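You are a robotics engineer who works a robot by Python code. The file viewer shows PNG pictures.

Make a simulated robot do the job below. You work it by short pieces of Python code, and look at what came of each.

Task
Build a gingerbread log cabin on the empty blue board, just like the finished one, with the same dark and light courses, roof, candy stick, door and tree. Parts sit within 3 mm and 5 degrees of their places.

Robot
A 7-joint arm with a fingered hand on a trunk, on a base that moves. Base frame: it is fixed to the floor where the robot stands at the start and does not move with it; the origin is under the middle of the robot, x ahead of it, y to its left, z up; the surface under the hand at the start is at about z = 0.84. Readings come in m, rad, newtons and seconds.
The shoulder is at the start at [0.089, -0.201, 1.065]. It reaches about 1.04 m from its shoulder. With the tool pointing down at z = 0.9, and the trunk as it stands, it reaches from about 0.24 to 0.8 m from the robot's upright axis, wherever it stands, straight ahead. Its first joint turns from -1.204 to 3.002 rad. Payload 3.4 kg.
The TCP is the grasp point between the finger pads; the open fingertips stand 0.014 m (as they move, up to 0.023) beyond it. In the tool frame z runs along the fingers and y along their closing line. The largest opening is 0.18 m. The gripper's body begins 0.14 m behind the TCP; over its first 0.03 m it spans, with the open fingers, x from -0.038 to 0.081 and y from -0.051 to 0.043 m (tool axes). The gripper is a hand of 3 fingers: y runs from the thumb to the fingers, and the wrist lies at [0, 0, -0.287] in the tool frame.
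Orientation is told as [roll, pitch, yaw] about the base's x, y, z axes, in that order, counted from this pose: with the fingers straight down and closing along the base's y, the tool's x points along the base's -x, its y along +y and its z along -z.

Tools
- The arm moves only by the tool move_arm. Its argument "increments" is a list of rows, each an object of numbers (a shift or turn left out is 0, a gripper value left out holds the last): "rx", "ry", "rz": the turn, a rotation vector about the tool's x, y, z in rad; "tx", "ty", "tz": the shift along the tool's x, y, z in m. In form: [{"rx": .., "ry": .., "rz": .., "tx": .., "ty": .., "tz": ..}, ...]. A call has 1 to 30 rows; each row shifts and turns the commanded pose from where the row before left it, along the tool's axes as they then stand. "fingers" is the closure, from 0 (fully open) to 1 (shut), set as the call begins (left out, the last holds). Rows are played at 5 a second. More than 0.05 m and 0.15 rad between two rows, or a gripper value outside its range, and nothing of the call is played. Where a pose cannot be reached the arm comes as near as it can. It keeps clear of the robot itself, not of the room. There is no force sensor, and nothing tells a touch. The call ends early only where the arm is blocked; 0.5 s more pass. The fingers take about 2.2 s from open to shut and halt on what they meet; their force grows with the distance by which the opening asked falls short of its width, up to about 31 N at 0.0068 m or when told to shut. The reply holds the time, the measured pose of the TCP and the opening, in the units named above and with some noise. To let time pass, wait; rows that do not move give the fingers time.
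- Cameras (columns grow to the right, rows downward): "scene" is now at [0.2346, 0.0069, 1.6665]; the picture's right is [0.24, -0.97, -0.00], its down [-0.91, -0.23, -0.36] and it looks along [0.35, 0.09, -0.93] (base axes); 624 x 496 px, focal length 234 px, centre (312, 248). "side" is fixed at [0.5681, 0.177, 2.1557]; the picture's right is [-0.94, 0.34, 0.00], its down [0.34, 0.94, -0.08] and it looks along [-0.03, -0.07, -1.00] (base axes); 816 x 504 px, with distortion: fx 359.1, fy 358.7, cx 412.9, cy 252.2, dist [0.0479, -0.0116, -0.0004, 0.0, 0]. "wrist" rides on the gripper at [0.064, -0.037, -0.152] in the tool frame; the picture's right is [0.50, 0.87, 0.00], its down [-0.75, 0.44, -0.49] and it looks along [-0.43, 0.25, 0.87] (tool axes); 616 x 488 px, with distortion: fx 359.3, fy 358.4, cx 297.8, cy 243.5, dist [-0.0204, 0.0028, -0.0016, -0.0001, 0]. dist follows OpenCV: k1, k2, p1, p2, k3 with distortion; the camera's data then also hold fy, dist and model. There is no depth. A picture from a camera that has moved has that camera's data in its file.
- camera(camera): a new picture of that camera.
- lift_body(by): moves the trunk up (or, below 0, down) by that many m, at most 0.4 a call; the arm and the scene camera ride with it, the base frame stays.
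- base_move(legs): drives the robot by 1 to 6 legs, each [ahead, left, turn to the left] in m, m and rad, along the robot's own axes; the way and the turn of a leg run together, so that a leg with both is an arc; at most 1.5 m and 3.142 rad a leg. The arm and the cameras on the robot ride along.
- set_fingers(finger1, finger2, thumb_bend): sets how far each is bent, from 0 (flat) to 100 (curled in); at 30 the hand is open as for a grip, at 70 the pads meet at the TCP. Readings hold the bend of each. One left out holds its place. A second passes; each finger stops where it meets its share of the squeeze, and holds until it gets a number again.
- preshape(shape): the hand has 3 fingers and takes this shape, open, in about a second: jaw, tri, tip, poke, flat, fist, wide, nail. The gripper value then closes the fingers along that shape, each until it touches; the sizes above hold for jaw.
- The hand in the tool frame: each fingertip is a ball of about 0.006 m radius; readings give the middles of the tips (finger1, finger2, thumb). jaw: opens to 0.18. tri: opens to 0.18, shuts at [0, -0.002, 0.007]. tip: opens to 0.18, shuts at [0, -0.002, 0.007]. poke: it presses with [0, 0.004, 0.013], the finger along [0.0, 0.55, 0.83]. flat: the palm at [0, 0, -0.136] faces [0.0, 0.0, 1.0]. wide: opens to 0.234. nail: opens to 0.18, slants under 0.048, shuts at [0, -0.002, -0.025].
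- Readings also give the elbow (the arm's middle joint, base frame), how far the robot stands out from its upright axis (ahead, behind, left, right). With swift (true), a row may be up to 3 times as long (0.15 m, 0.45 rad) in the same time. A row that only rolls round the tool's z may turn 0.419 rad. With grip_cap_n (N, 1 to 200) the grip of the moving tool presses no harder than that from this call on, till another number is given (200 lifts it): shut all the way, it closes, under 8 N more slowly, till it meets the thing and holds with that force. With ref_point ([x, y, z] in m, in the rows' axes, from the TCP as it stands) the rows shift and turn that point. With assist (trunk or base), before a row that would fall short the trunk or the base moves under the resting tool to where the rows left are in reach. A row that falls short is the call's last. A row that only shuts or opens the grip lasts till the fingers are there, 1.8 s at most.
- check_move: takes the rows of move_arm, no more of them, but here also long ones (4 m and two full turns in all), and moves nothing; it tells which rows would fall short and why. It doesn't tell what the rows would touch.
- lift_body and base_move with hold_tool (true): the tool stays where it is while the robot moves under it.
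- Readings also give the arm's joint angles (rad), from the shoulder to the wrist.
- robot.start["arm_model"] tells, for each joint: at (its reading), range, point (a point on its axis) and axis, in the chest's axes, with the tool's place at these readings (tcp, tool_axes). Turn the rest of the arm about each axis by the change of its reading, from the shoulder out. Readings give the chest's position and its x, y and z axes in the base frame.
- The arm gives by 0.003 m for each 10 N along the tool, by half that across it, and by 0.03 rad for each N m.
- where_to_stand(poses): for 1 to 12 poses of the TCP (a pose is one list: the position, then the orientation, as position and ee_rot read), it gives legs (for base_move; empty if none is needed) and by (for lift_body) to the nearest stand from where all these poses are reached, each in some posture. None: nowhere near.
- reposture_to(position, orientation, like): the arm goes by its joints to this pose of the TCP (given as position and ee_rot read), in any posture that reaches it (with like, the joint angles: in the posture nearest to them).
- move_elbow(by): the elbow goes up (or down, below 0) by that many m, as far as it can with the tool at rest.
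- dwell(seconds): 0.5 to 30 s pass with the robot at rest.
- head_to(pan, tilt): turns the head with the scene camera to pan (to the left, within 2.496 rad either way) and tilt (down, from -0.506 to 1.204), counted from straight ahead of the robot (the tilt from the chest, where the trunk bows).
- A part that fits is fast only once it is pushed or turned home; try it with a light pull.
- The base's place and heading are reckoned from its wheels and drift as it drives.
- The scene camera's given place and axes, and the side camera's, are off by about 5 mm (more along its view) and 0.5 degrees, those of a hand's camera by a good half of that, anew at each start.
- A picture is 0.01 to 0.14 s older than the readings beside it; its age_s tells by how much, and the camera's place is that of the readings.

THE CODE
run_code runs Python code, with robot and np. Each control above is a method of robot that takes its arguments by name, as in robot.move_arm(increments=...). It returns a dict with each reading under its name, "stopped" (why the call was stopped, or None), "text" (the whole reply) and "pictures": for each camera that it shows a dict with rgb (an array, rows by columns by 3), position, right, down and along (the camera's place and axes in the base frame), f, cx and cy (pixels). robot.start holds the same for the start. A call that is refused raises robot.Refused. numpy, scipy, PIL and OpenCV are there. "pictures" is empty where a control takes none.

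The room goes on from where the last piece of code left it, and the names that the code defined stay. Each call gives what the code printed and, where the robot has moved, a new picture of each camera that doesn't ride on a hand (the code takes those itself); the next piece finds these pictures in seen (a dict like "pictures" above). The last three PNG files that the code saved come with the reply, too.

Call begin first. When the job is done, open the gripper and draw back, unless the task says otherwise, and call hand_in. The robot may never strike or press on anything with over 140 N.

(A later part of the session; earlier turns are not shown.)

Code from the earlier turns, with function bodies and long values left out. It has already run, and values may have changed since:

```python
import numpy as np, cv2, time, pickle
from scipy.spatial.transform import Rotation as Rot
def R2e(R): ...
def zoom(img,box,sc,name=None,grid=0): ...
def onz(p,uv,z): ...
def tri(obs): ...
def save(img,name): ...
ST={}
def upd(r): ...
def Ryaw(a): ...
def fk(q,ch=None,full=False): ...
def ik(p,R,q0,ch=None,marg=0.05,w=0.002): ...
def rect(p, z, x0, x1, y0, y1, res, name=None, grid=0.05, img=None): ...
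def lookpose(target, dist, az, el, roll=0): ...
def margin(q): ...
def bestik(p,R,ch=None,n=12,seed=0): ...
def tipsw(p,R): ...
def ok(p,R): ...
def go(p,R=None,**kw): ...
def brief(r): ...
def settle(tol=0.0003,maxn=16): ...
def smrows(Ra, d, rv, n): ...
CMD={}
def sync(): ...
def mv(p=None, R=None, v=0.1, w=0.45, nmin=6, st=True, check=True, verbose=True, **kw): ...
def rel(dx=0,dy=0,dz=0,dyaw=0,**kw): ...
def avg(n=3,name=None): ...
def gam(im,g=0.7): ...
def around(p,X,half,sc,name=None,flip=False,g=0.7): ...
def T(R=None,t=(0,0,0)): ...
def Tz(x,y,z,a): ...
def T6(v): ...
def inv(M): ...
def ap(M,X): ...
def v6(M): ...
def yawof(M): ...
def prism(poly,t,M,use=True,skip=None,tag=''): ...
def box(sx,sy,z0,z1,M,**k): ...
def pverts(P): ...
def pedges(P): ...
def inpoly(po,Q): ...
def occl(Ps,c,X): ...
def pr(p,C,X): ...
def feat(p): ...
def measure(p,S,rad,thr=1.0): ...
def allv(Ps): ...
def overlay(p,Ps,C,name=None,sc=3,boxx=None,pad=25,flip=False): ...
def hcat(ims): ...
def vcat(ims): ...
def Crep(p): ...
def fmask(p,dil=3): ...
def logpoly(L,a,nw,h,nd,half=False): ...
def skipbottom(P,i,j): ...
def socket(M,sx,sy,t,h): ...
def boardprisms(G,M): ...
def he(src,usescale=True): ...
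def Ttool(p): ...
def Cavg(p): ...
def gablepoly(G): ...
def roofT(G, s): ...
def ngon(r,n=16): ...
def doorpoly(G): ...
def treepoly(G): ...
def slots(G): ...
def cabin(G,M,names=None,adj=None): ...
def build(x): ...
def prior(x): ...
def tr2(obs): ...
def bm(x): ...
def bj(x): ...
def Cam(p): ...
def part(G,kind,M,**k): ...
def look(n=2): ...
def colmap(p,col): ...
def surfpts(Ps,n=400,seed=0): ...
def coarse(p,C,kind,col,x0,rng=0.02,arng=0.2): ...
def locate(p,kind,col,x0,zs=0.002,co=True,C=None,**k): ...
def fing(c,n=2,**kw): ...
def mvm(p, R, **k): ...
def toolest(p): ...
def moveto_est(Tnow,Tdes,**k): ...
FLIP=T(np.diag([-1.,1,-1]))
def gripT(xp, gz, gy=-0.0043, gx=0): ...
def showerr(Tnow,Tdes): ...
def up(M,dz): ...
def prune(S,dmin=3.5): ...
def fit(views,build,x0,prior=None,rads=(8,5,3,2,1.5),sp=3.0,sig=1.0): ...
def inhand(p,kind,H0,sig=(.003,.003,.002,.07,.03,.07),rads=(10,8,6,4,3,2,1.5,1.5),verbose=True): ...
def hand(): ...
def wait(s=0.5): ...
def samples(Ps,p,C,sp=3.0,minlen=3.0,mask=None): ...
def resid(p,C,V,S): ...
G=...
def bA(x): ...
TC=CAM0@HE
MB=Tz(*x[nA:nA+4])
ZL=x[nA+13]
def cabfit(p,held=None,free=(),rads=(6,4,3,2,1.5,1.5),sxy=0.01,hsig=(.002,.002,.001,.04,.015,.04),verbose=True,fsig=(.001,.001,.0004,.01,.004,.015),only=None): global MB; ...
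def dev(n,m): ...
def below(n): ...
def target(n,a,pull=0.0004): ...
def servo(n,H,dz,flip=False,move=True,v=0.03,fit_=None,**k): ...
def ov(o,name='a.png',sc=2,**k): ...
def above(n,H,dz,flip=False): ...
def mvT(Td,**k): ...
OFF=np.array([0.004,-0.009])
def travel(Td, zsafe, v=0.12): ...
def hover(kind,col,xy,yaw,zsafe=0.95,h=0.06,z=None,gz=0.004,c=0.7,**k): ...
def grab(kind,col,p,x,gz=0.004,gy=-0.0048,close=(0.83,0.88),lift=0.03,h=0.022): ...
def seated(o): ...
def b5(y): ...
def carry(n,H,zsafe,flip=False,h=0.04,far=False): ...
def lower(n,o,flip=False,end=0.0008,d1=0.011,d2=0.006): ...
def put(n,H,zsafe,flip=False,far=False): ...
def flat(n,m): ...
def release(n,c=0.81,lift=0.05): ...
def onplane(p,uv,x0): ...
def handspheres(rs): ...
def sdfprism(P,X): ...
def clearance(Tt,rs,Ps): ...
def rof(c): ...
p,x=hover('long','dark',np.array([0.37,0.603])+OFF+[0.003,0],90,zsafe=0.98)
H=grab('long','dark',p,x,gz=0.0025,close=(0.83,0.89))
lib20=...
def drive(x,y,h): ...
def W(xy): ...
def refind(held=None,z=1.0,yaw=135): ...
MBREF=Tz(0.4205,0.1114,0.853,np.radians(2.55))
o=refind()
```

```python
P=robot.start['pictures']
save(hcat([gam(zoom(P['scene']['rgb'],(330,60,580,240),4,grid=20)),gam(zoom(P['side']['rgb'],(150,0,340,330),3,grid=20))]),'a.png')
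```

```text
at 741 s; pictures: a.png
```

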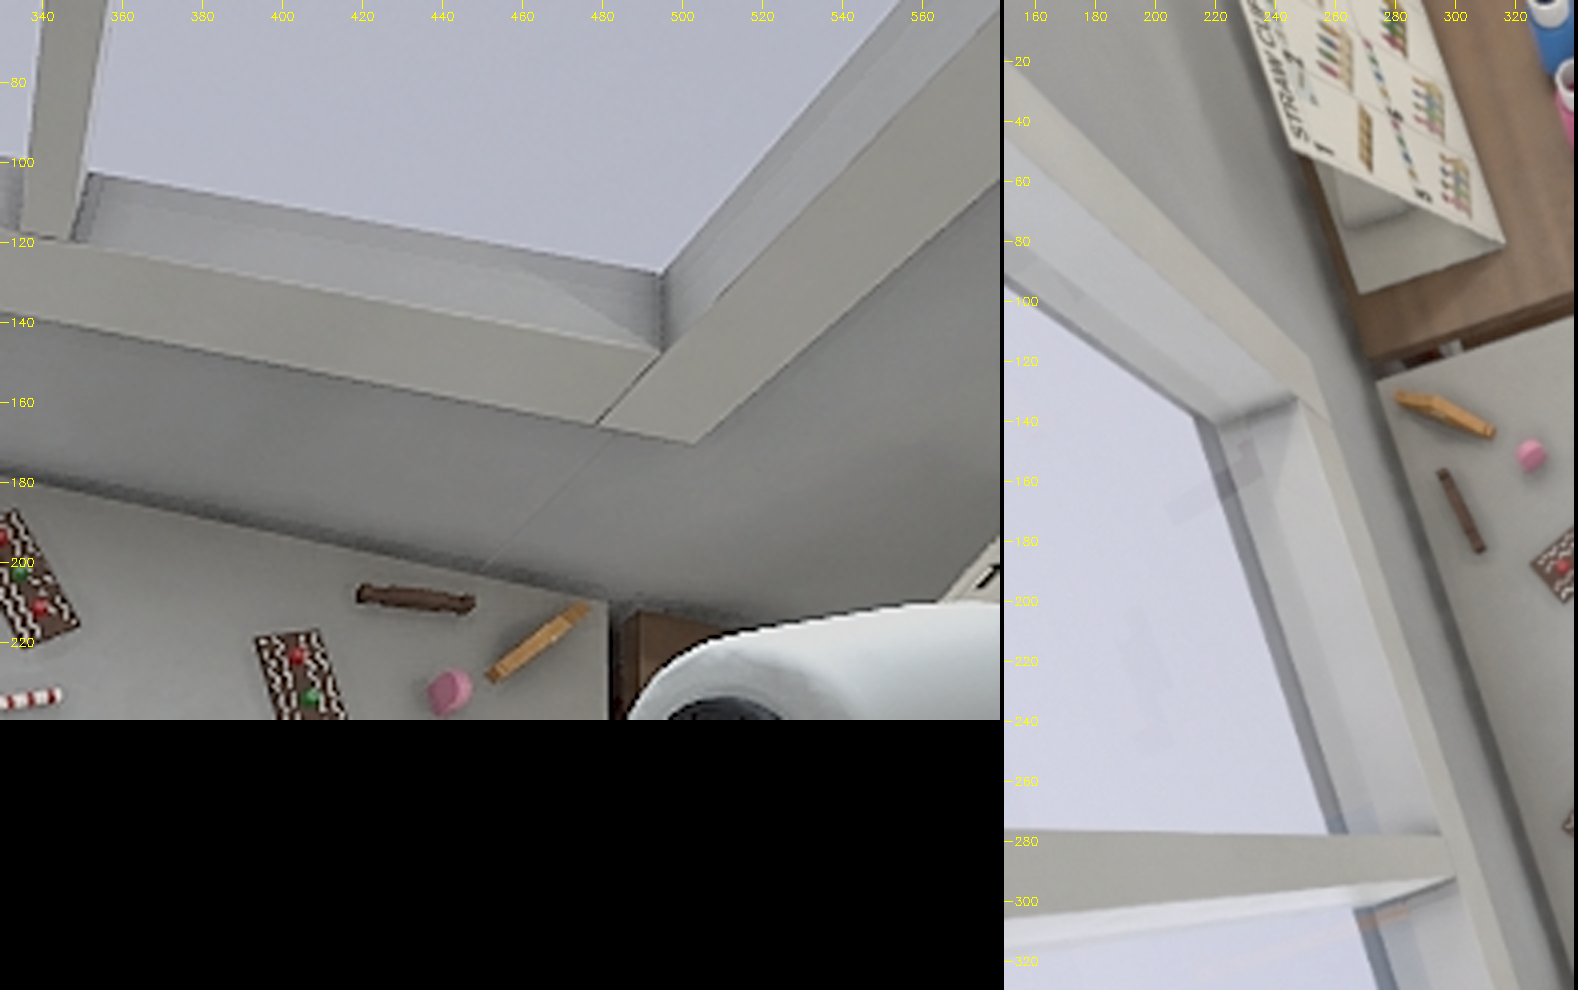

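```python
f1=lambda u,v:(330+u/4-.5,60+v/4-.5);f2=lambda u,v:(150+(u-1004)/3-.5,v/3-.5)
for n,a,b in [('inner corner',(662,352),(1297,398)),('lower joint',(597,425),(1328,420)),('outer',(697,443),(1310,362)),('mullion',(72,240),(1445,835)),('glass',(663,275),(1220,425))]:
    print(n,tri([(P['scene'],f1(*a)),(P['side'],f2(*b))]))
print(onz(P['side'],[f2(1505,243),f2(1360,293)],0.84))
```

```text
inner corner (array([ 0.8763, -0.3887,  1.1273]), [array([ 0.7, -0. ]), array([0.2, 0.6])])
lower joint (array([ 0.8767, -0.3951,  1.0503]), [array([ 1.8, -0. ]), array([0.5, 1.6])])
outer (array([ 0.874 , -0.4651,  1.052 ]), [array([-0.3, -0. ]), array([-0.1, -0.3])])
mullion (array([0.876 , 0.0582, 1.1324]), [array([-0.4,  0.1]), array([-0.3, -0.4])])
glass (array([ 0.9532, -0.3887,  1.1284]), [array([-0.1,  0. ]), array([-0. , -0.1])])
[[ 0.6559 -0.6525  0.84  ]
 [ 0.8467 -0.6506  0.84  ]]
at 741 s; pictures: none, as the robot has not moved
```

```python
lib21=r'''
def shoulder(): return fk(ST['q'],None,True)[2][1]
def travel(Td,zsafe,v=0.12,via=None):
    if ST['p'][2]<zsafe-0.004: rel(dz=zsafe-ST['p'][2],st=False,verbose=False,v=0.08)
    off=CMD.get('off',np.zeros(3));z=max(zsafe,Td[2,3]);R=Td[:3,:3]
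    s=shoulder()[:2];a=ST['p'][:2];b=Td[:2,3];mid=(a+b)/2;dm=np.linalg.norm(mid-s);want=min(0.42,(np.linalg.norm(a-s)+np.linalg.norm(b-s))/2)
    if via is None and dm<want-0.03:
        Rm=CMD['R']@Rot.from_rotvec(Rot.from_matrix(CMD['R'].T@R).as_rotvec()/2).as_matrix();via=[T(Rm,np.r_[s+(mid-s)/dm*want,z])]
    for V in via or []: mv(V[:3,3]+off,V[:3,:3],v=v,st=False,verbose=False)
    if z-Td[2,3]>0.003:
        mv(np.r_[Td[:2,3],z]+off,R,v=v,st=False,verbose=False);mv(Td[:3,3]+off,R,v=0.06)
    else: mv(Td[:3,3]+off,R,v=v)
    CMD['off']=CMD['p']-ST['p']
'''
open('lib21.py','w').write(lib21); exec(lib21)
p,x=hover('short','dark',W(np.array([0.48,-0.468])+[0.001,-0.008]),192,zsafe=0.99);print(ST['r']['elbow'])
H=grab('short','dark',p,x,gz=0.0025,close=(0.83,0.89));print(ST['r']['elbow'])
```

```text
at [ 0.4812 -0.484   0.9172] cmd-meas [ 0.9 -0.2  1.4] [-0.29 -0.    0.05] q [ 0.44  2.4  -1.97  2.03 -0.48  0.32 -2.4 ] ns 3
locate short [ 0.479  -0.4806  0.8497] yaw 190.1 score 0.80 med 0.10 inl 0.95 n 149
[0.3323, -0.4378, 1.5348]
locate short [ 0.4784 -0.4804  0.8504] yaw 190.1 score 0.00 med 0.11 inl 0.95 n 216
locate short [ 0.4793 -0.4807  0.8501] yaw 190.1 score 0.00 med 0.12 inl 0.94 n 250
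  err mm [0.9 0.9 0.2] deg [0.19 0.21 0.04]
  hand 0.02 [67.0, 67.0, 65.0] [[12.0, 7.4, 7.0], [-11.3, 7.2, 6.8], [0.2, -15.5, 7.6]]
  hand 0.0192 [66.0, 66.0, 66.0] [[13.6, 8.2, 7.8], [-12.6, 7.8, 6.8], [0.0, -16.7, 7.0]]
inhand [ 1.2 -4.7  9.9] rot [ 1.6 -0.5 -0.2] med 0.11 inl 0.93 sd [0.1 0.1 0.4 7.4 6.7 1.8]
[0.3428, -0.4538, 1.515]
at 767 s; pictures: scene, side, g.png
```

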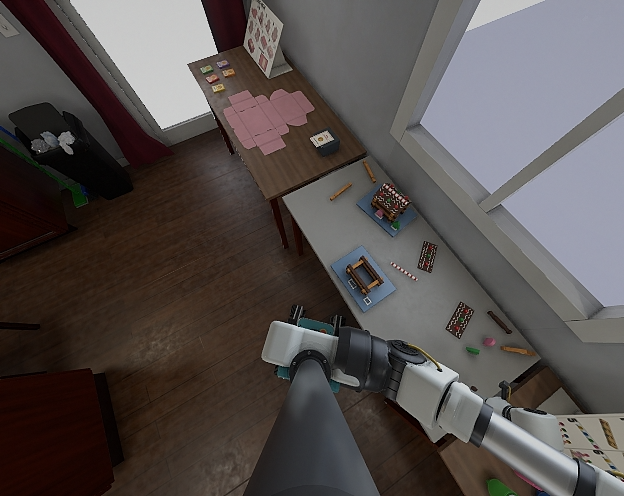

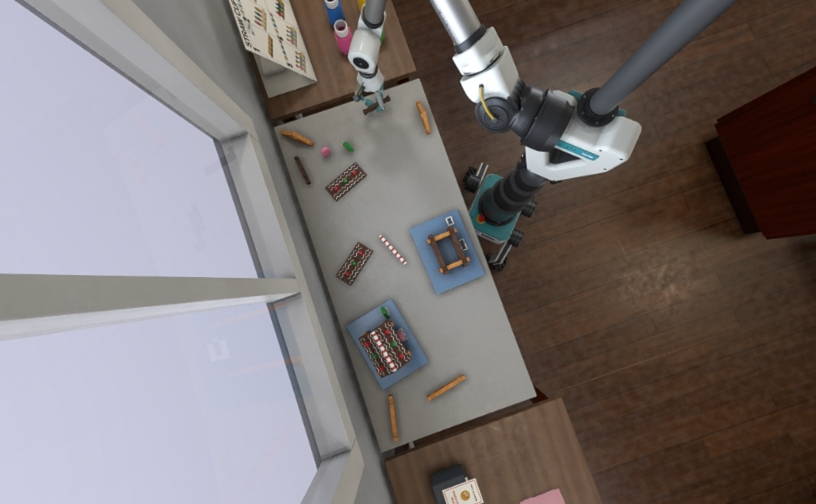

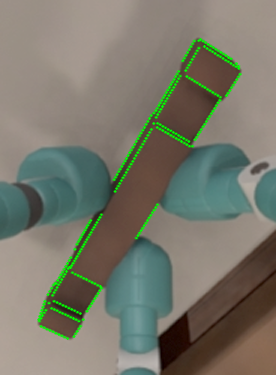

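```python
o=put('S2L',H,0.99,flip=True)
fing(0.0,n=1)
travel(T(Ryaw(np.radians(225)),(0.62,-0.2,1.0)),1.0)
mv([0.70,-0.34,0.99]+CMD['off'],Ryaw(np.radians(276)));print(ST['r']['elbow'])
pw=look();save(gam(zoom(pw['rgb'],(0,0,616,488),2)),'g.png')
```

```text
at [0.4221 0.1604 0.9657] cmd-meas [-0.  -1.5 -0.6] [-0.09 -0.03  0.07] q [-1.    2.52  0.74  2.09 -1.39  0.93  0.4 ] ns 2
cab [0.423  0.1091 0.8523] yaw 2.26 tilt [0.08 0.04] med 0.15 inl 0.92 n 515
  H [ 1.3 -4.6 10.3] [ 1.8 -0.5 -0.2]
   L2F off mm [ 0.4 -0.2 -0.1] deg [-0.   0.3  0.2]
   L2B off mm [ 0.2  0.2 -0. ] deg [-0.   0.   0.1]
  part-target mm [ 2.6  0.9 41.7] deg [-0.17  0.01 -0.18]
  part-target mm [-0.1 -0.7 16.2] deg [-0.12  0.13 -0.15]
  part-target mm [-0.6 -0.4 11.5] deg [-0.1   0.11 -0.18]
  part-target mm [-0.8 -0.   6.4] deg [-0.18  0.1  -0.16]
  part-target mm [-0.1 -0.6  0.6] deg [-0.18  0.05 -0.09]
  H [ 1.3 -4.7 10.1] [ 1.7 -0.6 -0.1] inl 0.92
  hand 0.0183 [66.0, 66.0, 66.0] [[12.0, 8.4, 7.5], [-12.2, 8.2, 8.4], [-0.6, -16.1, 8.1]]
cab [0.4235 0.1093 0.8529] yaw 2.16 tilt [0.03 0.04] med 0.22 inl 0.92 n 402
   S2L off mm [-1.  -0.6  0.1] deg [0.  0.5 0. ]
cab [0.4227 0.1091 0.8522] yaw 2.29 tilt [0.07 0.  ] med 0.18 inl 0.96 n 467
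   S2L off mm [ 0.  -0.4  0. ] deg [ 0.  0. -0.]
   L2F off mm [ 0.3 -0.  -0. ] deg [0.  0.  0.6]
   L2B off mm [ 0.4  0.2 -0. ] deg [-0.   0.   0.2]
at [ 0.6209 -0.199   0.9998] cmd-meas [-0.9 -2.5 -0.4] [-0.04 -0.04  0.1 ] q [-0.76  1.13  1.03  2.   -1.78  1.88 -1.52] ns 2
at [ 0.6986 -0.3421  0.9911] cmd-meas [ 0.5 -0.4 -1.5] [0.05 0.12 0.4 ] q [-0.9   1.06  1.25  1.64 -1.87  1.84 -2.88] ns 2
[0.3806, -0.4893, 1.1961]
at 808 s; pictures: scene, side, a.png, g.png
```

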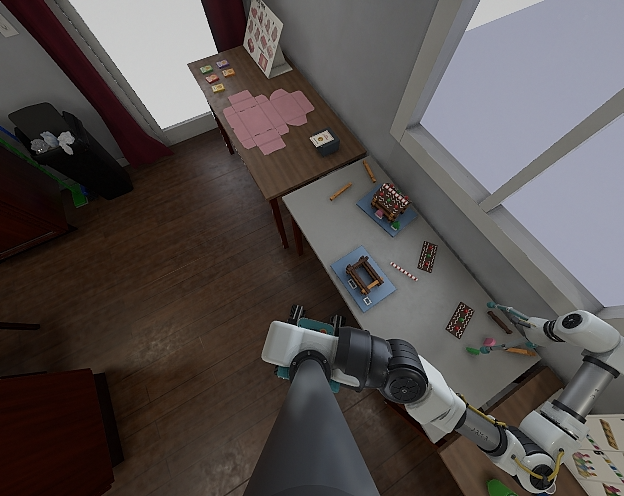

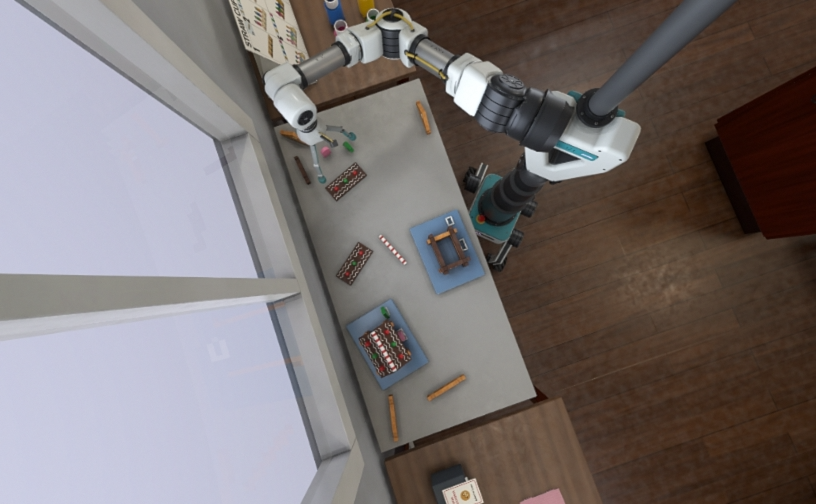

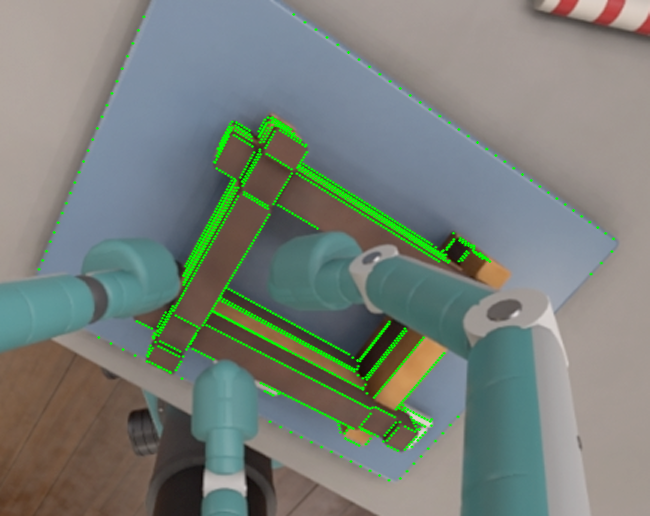

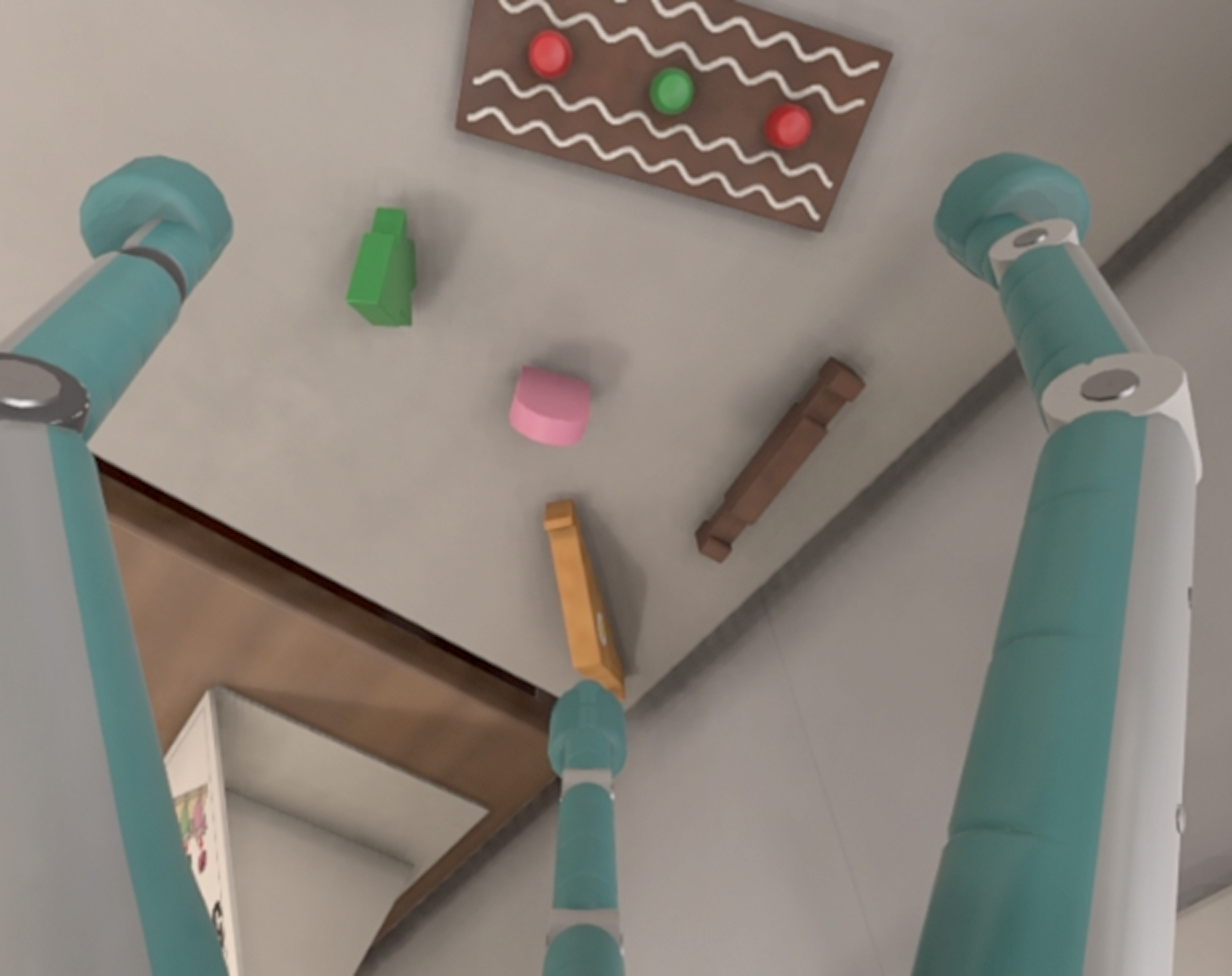

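```python
ZT=ZL-G['hl']/2
print(onz(seen['side'],[[265,80],[268,92],[273,105]],1.28),fk(ST['q'],None,True)[2][4:])
xd=locate(pw,'short','dark',[*W(np.array([0.815,-0.343])+[0.001,-0.008]),ZL,np.radians(276)])
xg2=locate(pw,'gable','light',[*W(np.array([0.796,-0.463])+[0.001,-0.008]),ZL,np.radians(-42)])
xdoor=locate(pw,'door','pink',[*W(np.array([0.705,-0.365])+[0.001,-0.008]),ZT,np.radians(50)],arng=0.6,zs=0.001)
xtree=locate(pw,'tree','green',[*W(np.array([0.625,-0.358])+[0.001,-0.008]),ZT,np.radians(115)],arng=0.4,zs=0.001)
xr1=locate(pw,'roof','dark',[*W(np.array([0.679,-0.25])+[0.001,-0.008]),ZT,np.radians(22)],zs=0.001)
Ps=part(G,'short',Tz(*xd))+part(G,'gable',Tz(*xg2))+part(G,'door',Tz(*xdoor))+part(G,'tree',Tz(*xtree))+part(G,'roof',Tz(*xr1))
overlay(pw,Ps,Cam(pw),'g.png',sc=2.5)
def gripL(xp,gz,gy=-0.0048,lean=(0,0,0)):
    # lean: rotation vector in the part's frame about the grip point
    return Tz(*xp)@T(None,(0,0,gz))@T(Rot.from_rotvec(lean).as_matrix())@T(None,(0,-gy,0.007))@FLIP
for ln in(8,):
    Td=gripL(xd,0.003,lean=(np.radians(ln),0,0));print(Td[:3,3],ap(Td,[0,0,-0.287]),ok(up(Td,0.05)[:3,3],Td[:3,:3]),ok(Td[:3,3],Td[:3,:3]),clearance(Td,rof(0.78),Ps[1:]))
```

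```text
[[ 0.7468 -0.4179  1.28  ]
 [ 0.7497 -0.3865  1.28  ]
 [ 0.7487 -0.3511  1.28  ]] [[ 0.4975 -0.484   1.2146]
 [ 0.692  -0.3409  1.2809]
 [ 0.6923 -0.3411  1.2258]]
locate short [ 0.8165 -0.3594  0.8502] yaw 275.5 score 0.87 med 0.13 inl 0.98 n 119
locate gable [ 0.7949 -0.4805  0.8491] yaw -41.7 score 0.79 med 0.11 inl 0.95 n 90
locate door [ 0.7115 -0.3891  0.8407] yaw 19.2 score 0.92 med 0.20 inl 1.00 n 38
locate tree [ 0.6296 -0.3799  0.8406] yaw 120.6 score 0.91 med 0.36 inl 0.80 n 71
locate roof [ 0.6813 -0.2661  0.841 ] yaw 20.7 score 0.69 med 0.07 inl 1.00 n 162
[ 0.8203 -0.359   0.8608] [ 0.7805 -0.3629  1.145 ] would fall short: row 3 (row 3: joint 1, 7 at its end (1 is at the shoulder); short by 0.019 m and 0.017 rad; another posture of the arm reaches the last pose; with assist the robot looks for a place from which the rows are in reach) would fall short: row 4 (row 4: joint 1, 7 at its end (1 is at the shoulder); short by 0.029 m and 0.017 rad; another posture of the arm reaches the last pose; with assist the robot looks for a place from which the rows are in reach) (34.0, 'door', array([  0., -58., -59.]))
at 808 s; pictures: scene, side, g.png
```

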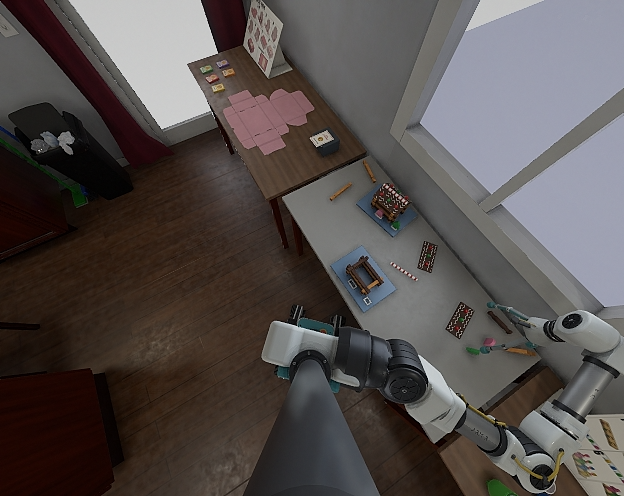

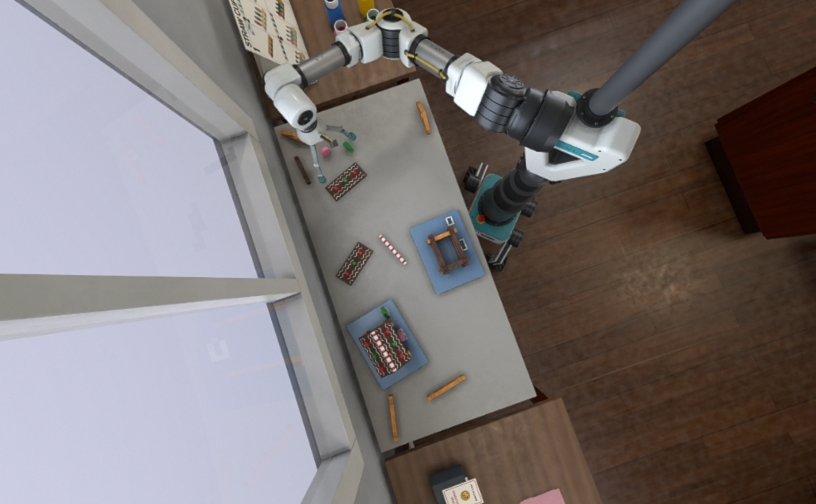

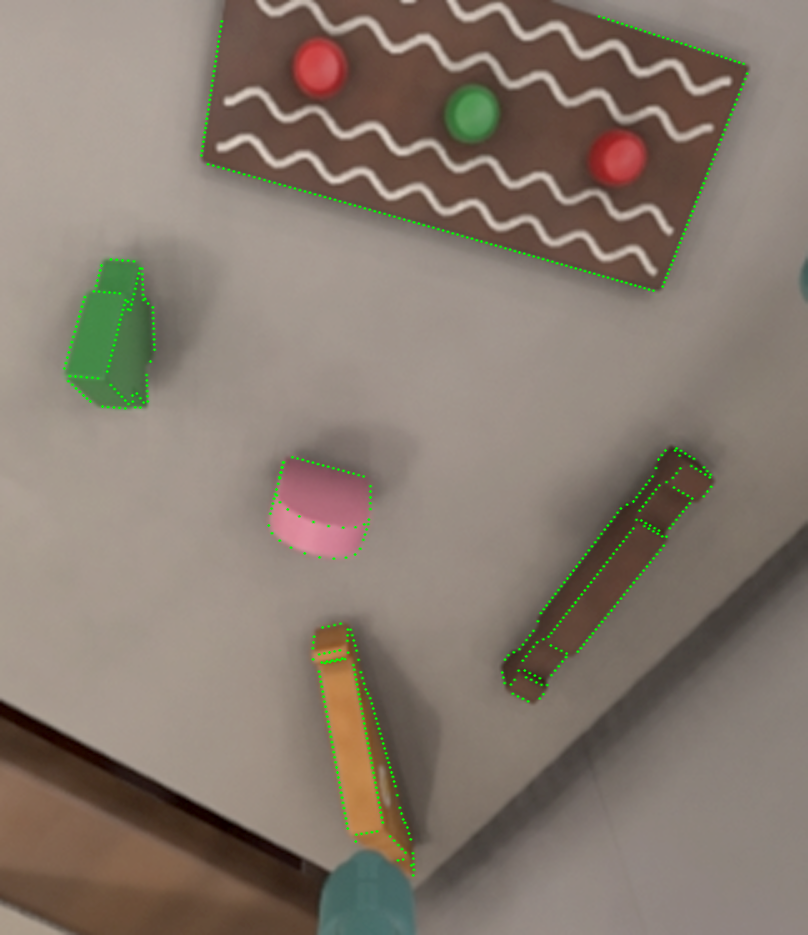

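```python
fing(0.78,n=1)
mv([0.58,-0.22,1.10]+CMD['off'],Ryaw(np.radians(250)))
q1,e=ik(Td[:3,3],Td[:3,:3],np.array([0.8,1.9,-1.5,1.3,2.0,-1.0,0]));print(q1,e,fk(q1,None,True)[2][3])
q2,e=ik(np.array([0.58,-0.22,1.10]),Ryaw(np.radians(276)),q1);print(q2,e,fk(q2,None,True)[2][3])
def repost(p,R,like):
    r=upd(robot.reposture_to(position=[float(v) for v in p],orientation=[float(v) for v in R2e(R)],like=[float(v) for v in like]));settle(maxn=24);sync();CMD['off']=np.zeros(3);print(r['stopped'],ST['p'],ST['q'],ST['r']['elbow'])
repost([0.58,-0.22,1.10],Ryaw(np.radians(276)),q2)
print(ok(up(Td,0.05)[:3,3],Td[:3,:3]),ok(Td[:3,3],Td[:3,:3]))
```

```text
at [ 0.5772 -0.2217  1.1002] cmd-meas [ 1.9 -0.8 -0.6] [-0.07 -0.03 -0.16] q [-1.04  1.16  1.49  2.09 -1.56  2.02 -1.89] ns 2
[ 0.8197  1.7513 -1.4013  1.5766  1.6278 -0.869   0.5376] 3.2320063821553974e-05 [ 0.4739 -0.4477  1.3312]
[ 0.875   2.2199 -0.8472  2.4417  1.9269 -1.3444  1.0148] 2.5281536085510673e-05 [ 0.3412 -0.4918  1.456 ]
Traceback (most recent call last):
  File "code56", line 8, in <module>
    repost([0.58,-0.22,1.10],Ryaw(np.radians(276)),q2)
    ~~~~~~^^^^^^^^^^^^^^^^^^^^^^^^^^^^^^^^^^^^^^^^^^^^
  File "code56", line 7, in repost
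    r=upd(robot.reposture_to(position=[float(v) for v in p],orientation=[float(v) for v in R2e(R)],like=[float(v) for v in like]));settle(maxn=24);sync();CMD['off']=np.zeros(3);print(r['stopped'],ST['p'],ST['q'],ST['r']['elbow'])
          ~~~~~~~~~~~~~~~~~~^^^^^^^^^^^^^^^^^^^^^^^^^^^^^^^^^^^^^^^^^^^^^^^^^^^^^^^^^^^^^^^^^^^^^^^^^^^^^^^^^^^^^^^^^^^^^^^^^^^^^
Refused: it found no way there; nothing moved
at 815 s; pictures: scene, side
```

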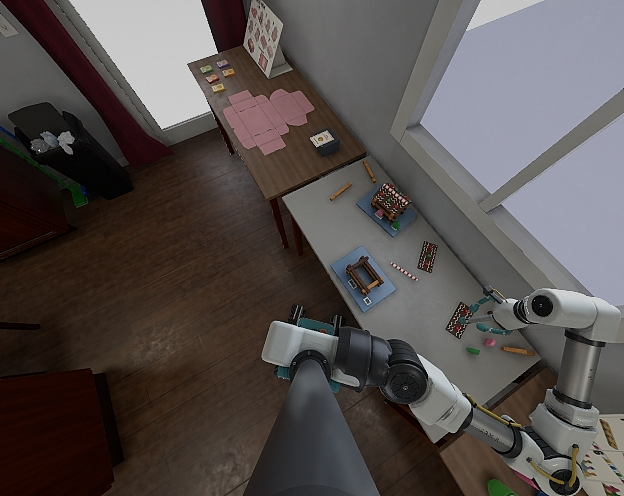

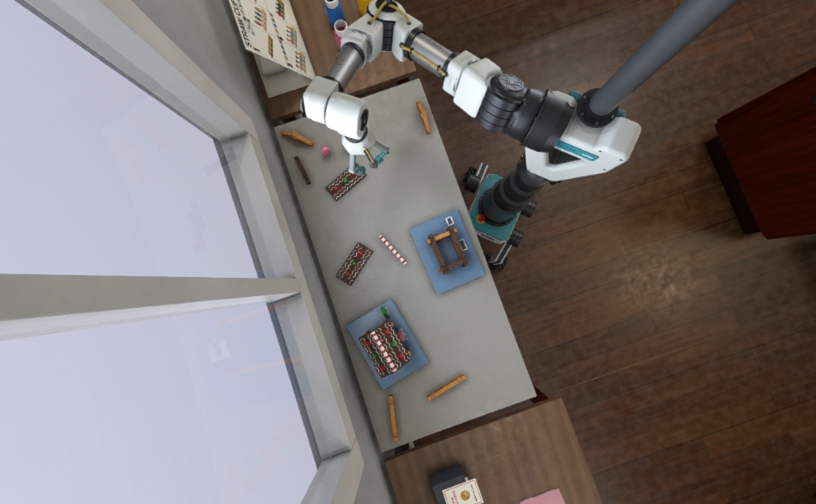

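```python
Pp=np.array([0.58,-0.22,1.08])
qa,e=ik(Pp,Ryaw(np.radians(230)),np.array([0.9,1.8,-1.0,2.1,-1.4,1.5,-1.6]));print(qa,e)
try:
    repost(Pp,Ryaw(np.radians(230)),qa)
    repost(Pp,Ryaw(np.radians(276)),q2)
except robot.Refused as ex: print('refused',ex,ST['q'])
print(ok(up(Td,0.05)[:3,3],Td[:3,:3]),ok(Td[:3,3],Td[:3,:3]))
```

```text
[ 1.0264  2.1105 -1.0769  2.0879 -1.3309  1.4409 -1.625 ] 8.61418633255284e-06
None [ 0.5801 -0.2203  1.0799] [ 0.993  2.129 -1.058  2.103 -1.318  1.419 -1.627] [0.3591, -0.497, 1.42]
None [ 0.58   -0.2203  1.0797] [ 0.836  2.232 -0.881  2.468  1.89  -1.276  1.026] [0.3427, -0.4808, 1.4653]
every row is in reach every row is in reach
at 827 s; pictures: scene, side
```

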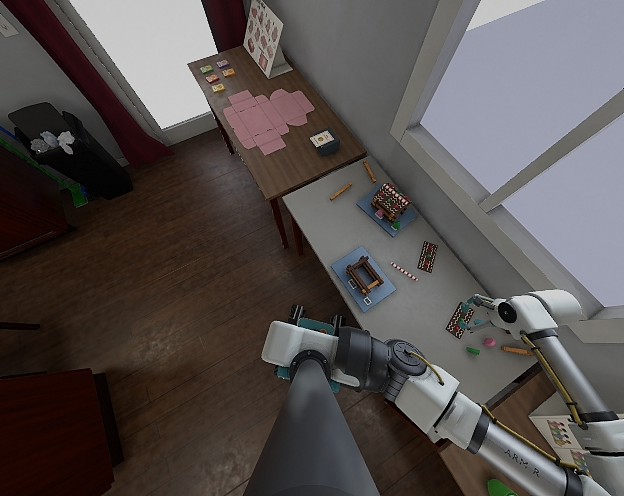

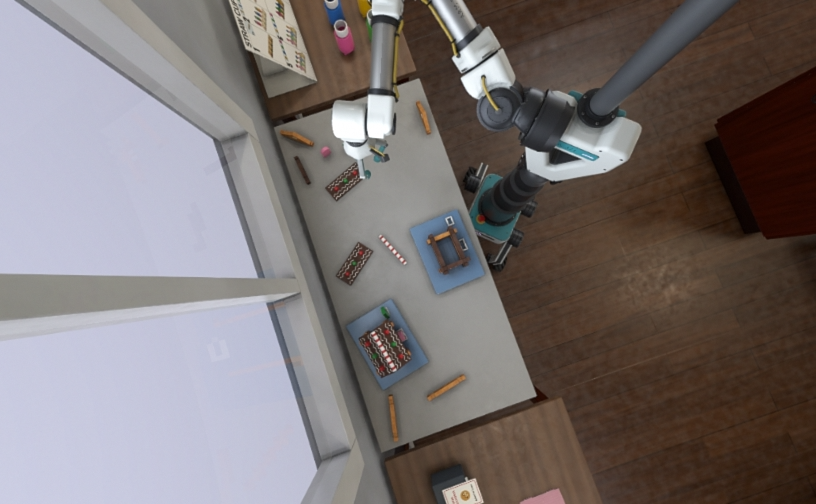

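```python
lib22=r'''
def gripL(xp,gz,gy=-0.0048,lean=(0,0,0),gx=0):
    return Tz(*xp)@T(None,(gx,0,gz))@T(Rot.from_rotvec(lean).as_matrix())@T(None,(0,-gy,0.007))@FLIP
def back(Td,d): return Td@T(None,(0,0,-d))
def repost(p,R,like):
    r=upd(robot.reposture_to(position=[float(v) for v in p],orientation=[float(v) for v in R2e(R)],like=[float(v) for v in like]));settle(maxn=24);sync();CMD['off']=np.zeros(3);print(r['stopped'],ST['p'],ST['q'],ST['r']['elbow'])
def approach(kind,col,p,x,gf,h=0.022,zs=0.002,tol=0.0011):
    moveto_est(toolest(p),up(gf(x),h),v=0.04,verbose=False)
    p=look();x1=locate(p,kind,col,x,co=False,zs=zs);assert np.linalg.norm(x1[:3]-x[:3])<0.004,'part fit jumped';x=x1
    moveto_est(toolest(p),gf(x),v=0.02,verbose=False)
    for i in range(4):
        p=look();x=locate(p,kind,col,x,co=False,zs=zs);e,w=showerr(toolest(p),gf(x))
        if abs(e).max()<tol or i==3: break
        rel(*(0.7*e),v=0.01,verbose=False,nmin=4)
    return p,x,inv(toolest(p))@Tz(*x)
def closelift(kind,H0,close=(0.83,0.89),lift=0.03,cap=10,sig=(.003,.003,.002,.07,.03,.07)):
    for c in close: fing(c,n=3,grip_cap_n=cap);wait()
    wait();hand();rel(dz=lift,v=0.025,verbose=False);hand()
    q=look();H=inhand(q,kind,H0,sig=sig);overlay(q,part(G,kind,H),TC,'g.png',sc=2);print('  H0',np.round(H0[:3,3]*1e3,1),np.round(np.degrees(v6(FLIP@H0)[3:]),1))
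    return H
'''
open('lib22.py','w').write(lib22); exec(lib22)
gf=lambda x:gripL(x,0.003,lean=(np.radians(8),0,0))
mv(back(Td,0.11)[:3,3]+[-0.04,0,0],Td[:3,:3]);CMD['off']=CMD['p']-ST['p']
mv(back(Td,0.05)[:3,3]+CMD['off'],Td[:3,:3],v=0.04);print(ST['r']['elbow'],fk(ST['q'],None,True)[2][5])
p=look();x=locate(p,'short','dark',xd);overlay(p,part(G,'short',Tz(*x)),Cam(p),'g.png',sc=1,boxx=(0,0,616,488));
```

```text
at [ 0.7642 -0.3606  0.9735] cmd-meas [ 0.9  0.1 -3.8] [ 0.17 -0.02 -0.18] q [ 0.78  2.04 -1.24  1.89  1.68 -0.98  0.6 ] ns 3
at [ 0.8147 -0.3602  0.9073] cmd-meas [-0.5  0.6 -0.8] [ 0.17 -0.02 -0.18] q [ 0.75  1.85 -1.27  1.68  1.65 -0.93  0.56] ns 2
[0.4546, -0.4539, 1.3669] [ 0.7689 -0.362   1.1962]
locate short [ 0.8168 -0.3598  0.8497] yaw 275.6 score 0.82 med 0.16 inl 0.83 n 191
at 835 s; pictures: scene, side, g.png
```

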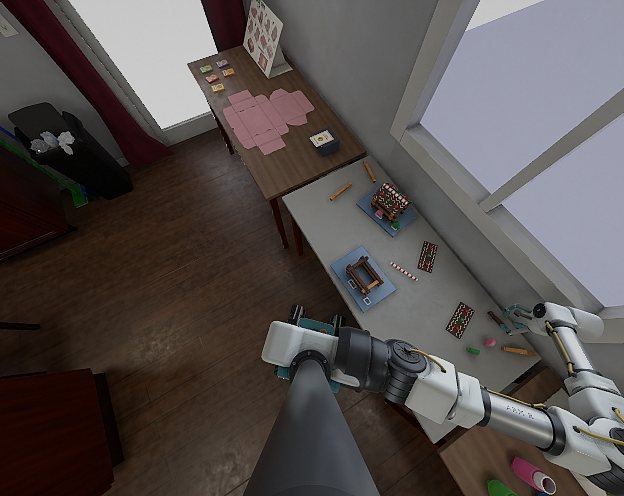

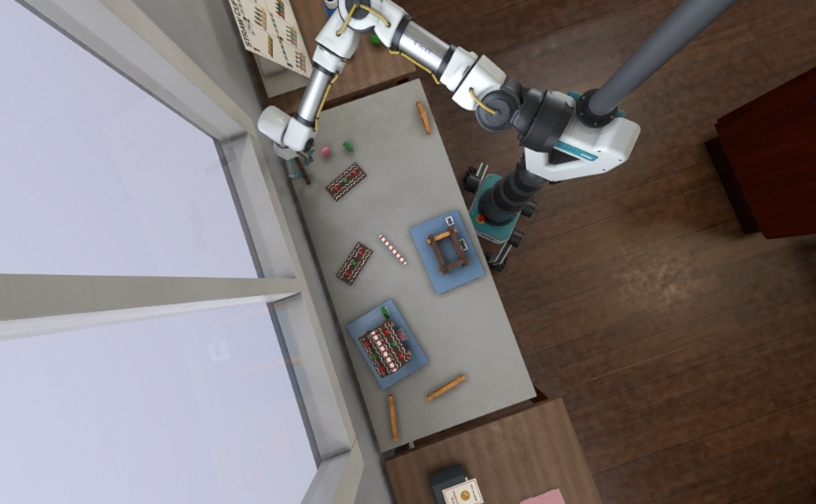

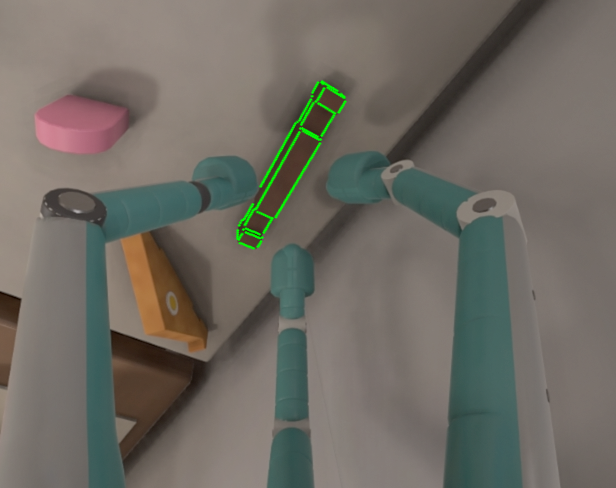

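```python
p,x,H0=approach('short','dark',p,x,gf)
H=closelift('short',H0,lift=0.025)
```

```text
locate short [ 0.817  -0.3596  0.8498] yaw 275.5 score 0.00 med 0.14 inl 0.86 n 235
locate short [ 0.8164 -0.3586  0.8494] yaw 275.5 score 0.00 med 0.14 inl 0.91 n 270
  err mm [ 0.3  1.4 -1. ] deg [ 0.11 -0.21 -0.21]
locate short [ 0.816  -0.359   0.8494] yaw 275.5 score 0.00 med 0.15 inl 0.90 n 283
  err mm [-0.4 -0.8  0.5] deg [ 0.11 -0.19 -0.22]
  hand 0.0204 [67.0, 67.0, 65.0] [[12.2, 8.2, 6.5], [-12.4, 8.6, 5.8], [-0.2, -16.2, 7.2]]
  hand 0.0187 [66.0, 66.0, 66.0] [[12.2, 8.2, 6.5], [-12.6, 7.1, 7.1], [-0.2, -16.2, 7.2]]
inhand [-0.7 -3.9  9. ] rot [-0.2  0.2  1.1] med 0.11 inl 0.85 sd [0.1 0.2 0.4 7.7 7.4 2.3]
  H0 [-0.8 -5.6  9.4] [-7.8  0.1 -0.2]
at 851 s; pictures: scene, side, g.png
```

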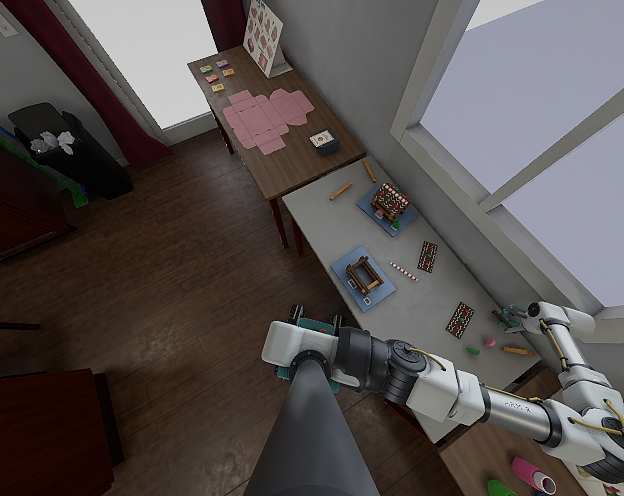

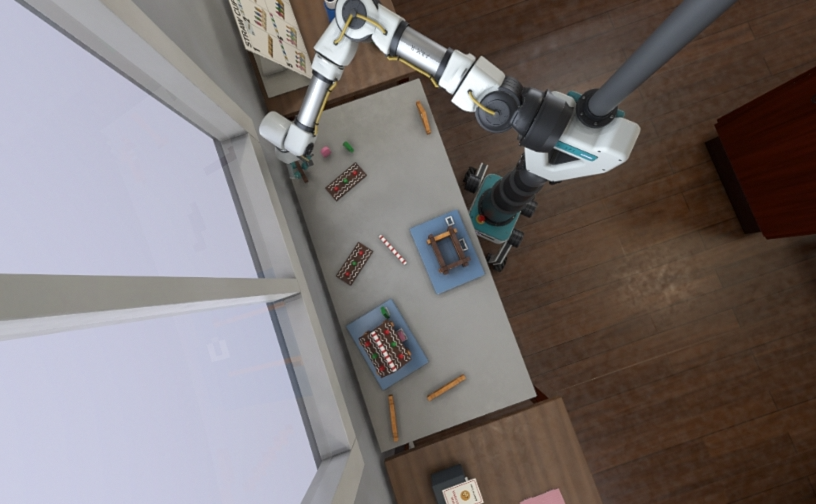

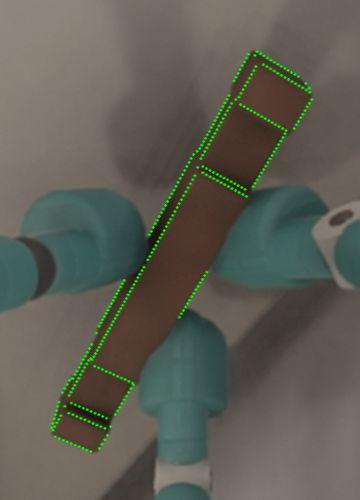

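```python
rel(dx=-0.025,dz=0.07,v=0.05,st=False,verbose=False);rel(dx=-0.05,dy=0.05,dz=0.03,v=0.06,st=False,verbose=False)
mv([0.62,-0.12,0.99],Ryaw(np.radians(310)));CMD['off']=CMD['p']-ST['p'];q=look();H=inhand(q,'short',H)
o=put('S2R',H,0.99,flip=False)
```

```text
at [ 0.6215 -0.1195  0.9882] cmd-meas [-1.5 -0.5  1.8] [0.01 0.08 0.02] q [ 0.76  1.8  -0.93  2.38  1.56 -1.34  0.73] ns 2
inhand [-0.7 -3.9  9.4] rot [1.2 0.1 1.1] med 0.16 inl 0.90 sd [0.1 0.1 0.4 7.8 7.  2. ]
Traceback (most recent call last):
  File "code60", line 4, in <module>
    o=put('S2R',H,0.99,flip=False)
RuntimeError: unreachable: would fall short: row 2, 3, 4, 5 (row 2: joint 4 at its end (1 is at the shoulder); short by 0.012 m and 0.035 rad; another posture of the arm reaches the last pose; with assist the robot looks for a place from which the rows are in reach)
at 858 s; pictures: scene, side
```

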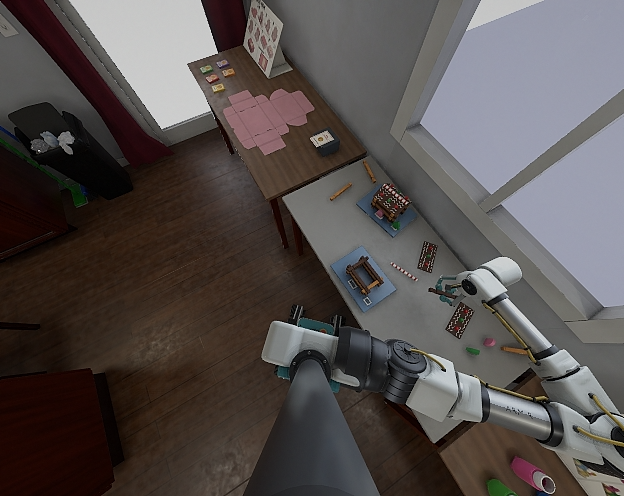

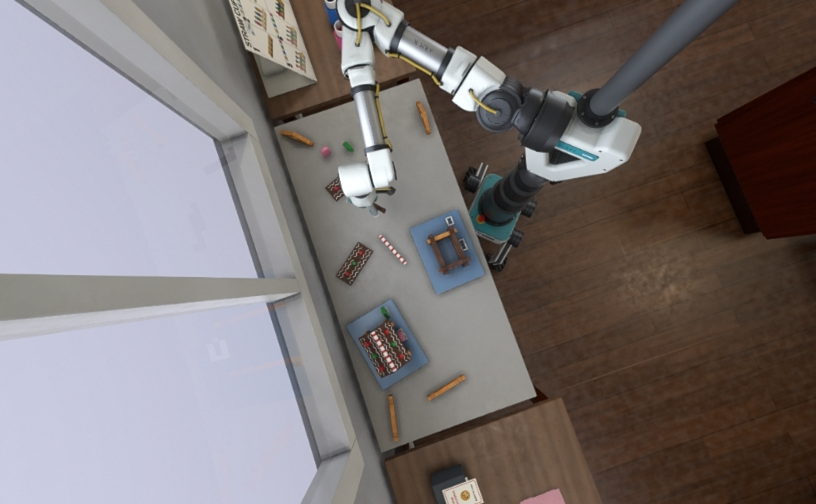

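```python
rel(dz=0.06,v=0.06,verbose=False)
drive(-0.07,0.30,0.39);hand()
q=look();H=inhand(q,'short',H)
o=put('S2R',H,1.0,flip=False,far=True)
```

```text
base [-0.0737, 0.3009, 0.379] tcp [ 0.4055 -0.003   1.049 ] settle 6 chest [-0.0672, 0.295, 1.3009]
  hand 0.018 [66.0, 66.0, 66.0] [[12.2, 8.2, 6.5], [-12.6, 7.1, 7.1], [0.0, -16.0, 7.4]]
inhand [-0.7 -3.9  9.6] rot [1.2 0.1 1. ] med 0.19 inl 0.93 sd [0.1 0.1 0.4 7.7 7.5 1.9]
at [0.4236 0.0564 0.9633] cmd-meas [ 0.4  1.6 -1. ] [0.1  0.04 0.26] q [ 0.71  1.57 -0.85  2.37  1.44 -1.48 -0.4 ] ns 2
cab [0.4261 0.1157 0.8512] yaw 2.58 tilt [-0.01 -0.01] med 0.20 inl 0.85 n 291
  H [-0.7 -3.9  9.6] [1.2 0.1 1. ]
cab [0.4262 0.1148 0.8519] yaw 2.62 tilt [-0.02 -0.  ] med 0.18 inl 0.83 n 674
  H [-1.6 -3.8 10. ] [1.  1.  1.1]
   L2F off mm [ 0.2 -0.1 -0. ] deg [0.  0.  0.6]
   L2B off mm [-0.2  0.1 -0. ] deg [-0.   0.1  0.5]
  part-target mm [-3.3 -6.8 40.6] deg [-0.16  0.82 -0.3 ]
  part-target mm [ 0.1 -0.3 14. ] deg [-0.08  0.09  0.15]
  part-target mm [-0.1 -0.1  6.5] deg [-0.04  0.04  0.15]
  part-target mm [ 0.7 -0.3  0.5] deg [-0.04  0.03  0.18]
  H [-1.5 -3.8 10. ] [1.1 1.  1.2] inl 0.80
  hand 0.018 [66.0, 66.0, 66.0] [[12.2, 8.2, 6.5], [-12.6, 7.1, 7.1], [0.0, -16.0, 7.4]]
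cab [0.4265 0.114  0.852 ] yaw 2.65 tilt [-0.07 -0.02] med 0.22 inl 0.89 n 657
   S2R off mm [ 1.4 -0.6  0.2] deg [0.2 0.6 0.2]
cab [0.4266 0.1139 0.8523] yaw 2.56 tilt [-0.02  0.01] med 0.18 inl 0.87 n 633
   S2R off mm [ 1.  -0.5  0. ] deg [ 0.  -0.   0.2]
   L2F off mm [ 0.1 -0.4 -0. ] deg [0.  0.  0.7]
   L2B off mm [-0.1  0.3 -0. ] deg [-0.   0.   0.4]
at 888 s; pictures: scene, side, a.png
```

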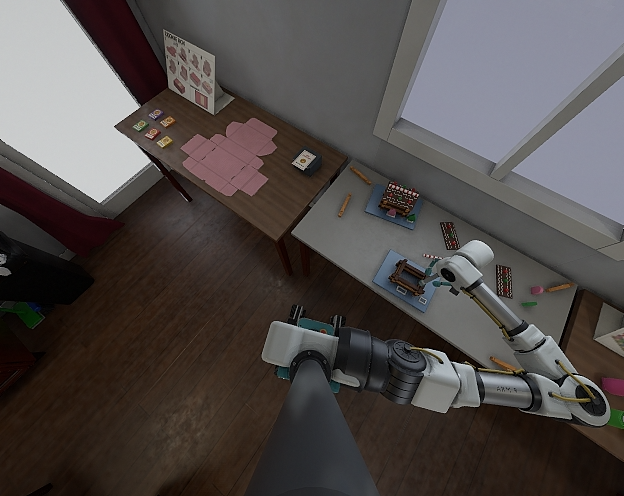

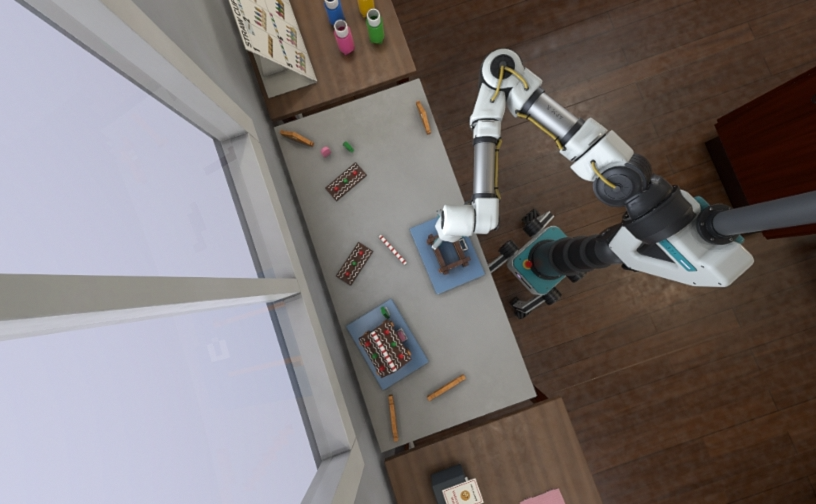

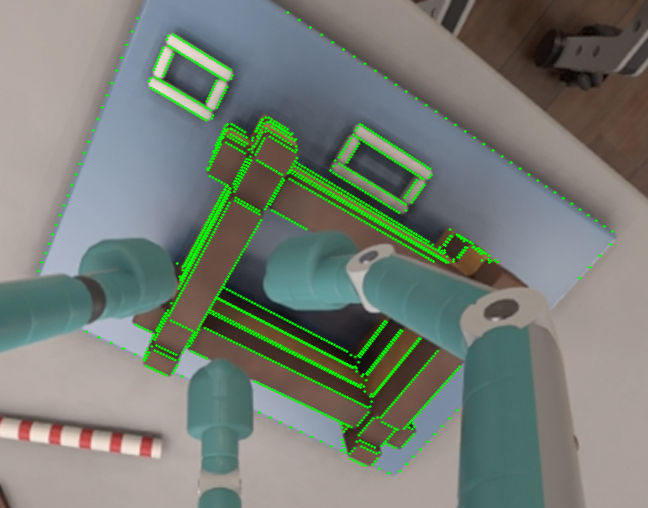

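```python
mv([0.48,-0.05,1.12]+CMD['off'],Ryaw(np.radians(20)),st=False,verbose=False)
Pp=np.array([0.48,-0.05,1.12]);qa,e=ik(Pp,Ryaw(np.radians(110)),np.array([0.95,1.8,-1.0,2.0,-1.4,1.5,0.2]));print(qa,e)
repost(Pp,Ryaw(np.radians(110)),qa)
drive(0.0,0.42,1.1);print(shoulder(),ST['r']['elbow'])
```

```text
[ 1.1031  1.5914 -0.8237  1.6553 -1.5401  1.8368  0.1022] 2.1096211350623132e-05
None [ 0.4811 -0.0493  1.1198] [ 0.99   1.6   -0.705  1.672 -1.529  1.841  0.117] [0.1828, -0.2276, 1.3165]
base [0.0012, 0.4221, 1.068] tcp [0.654  0.5026 1.1193] settle 10 chest [0.0113, 0.4204, 1.3002]
[0.1919 0.3412 1.2996] [0.5356, 0.1765, 1.3178]
at 907 s; pictures: scene, side
```

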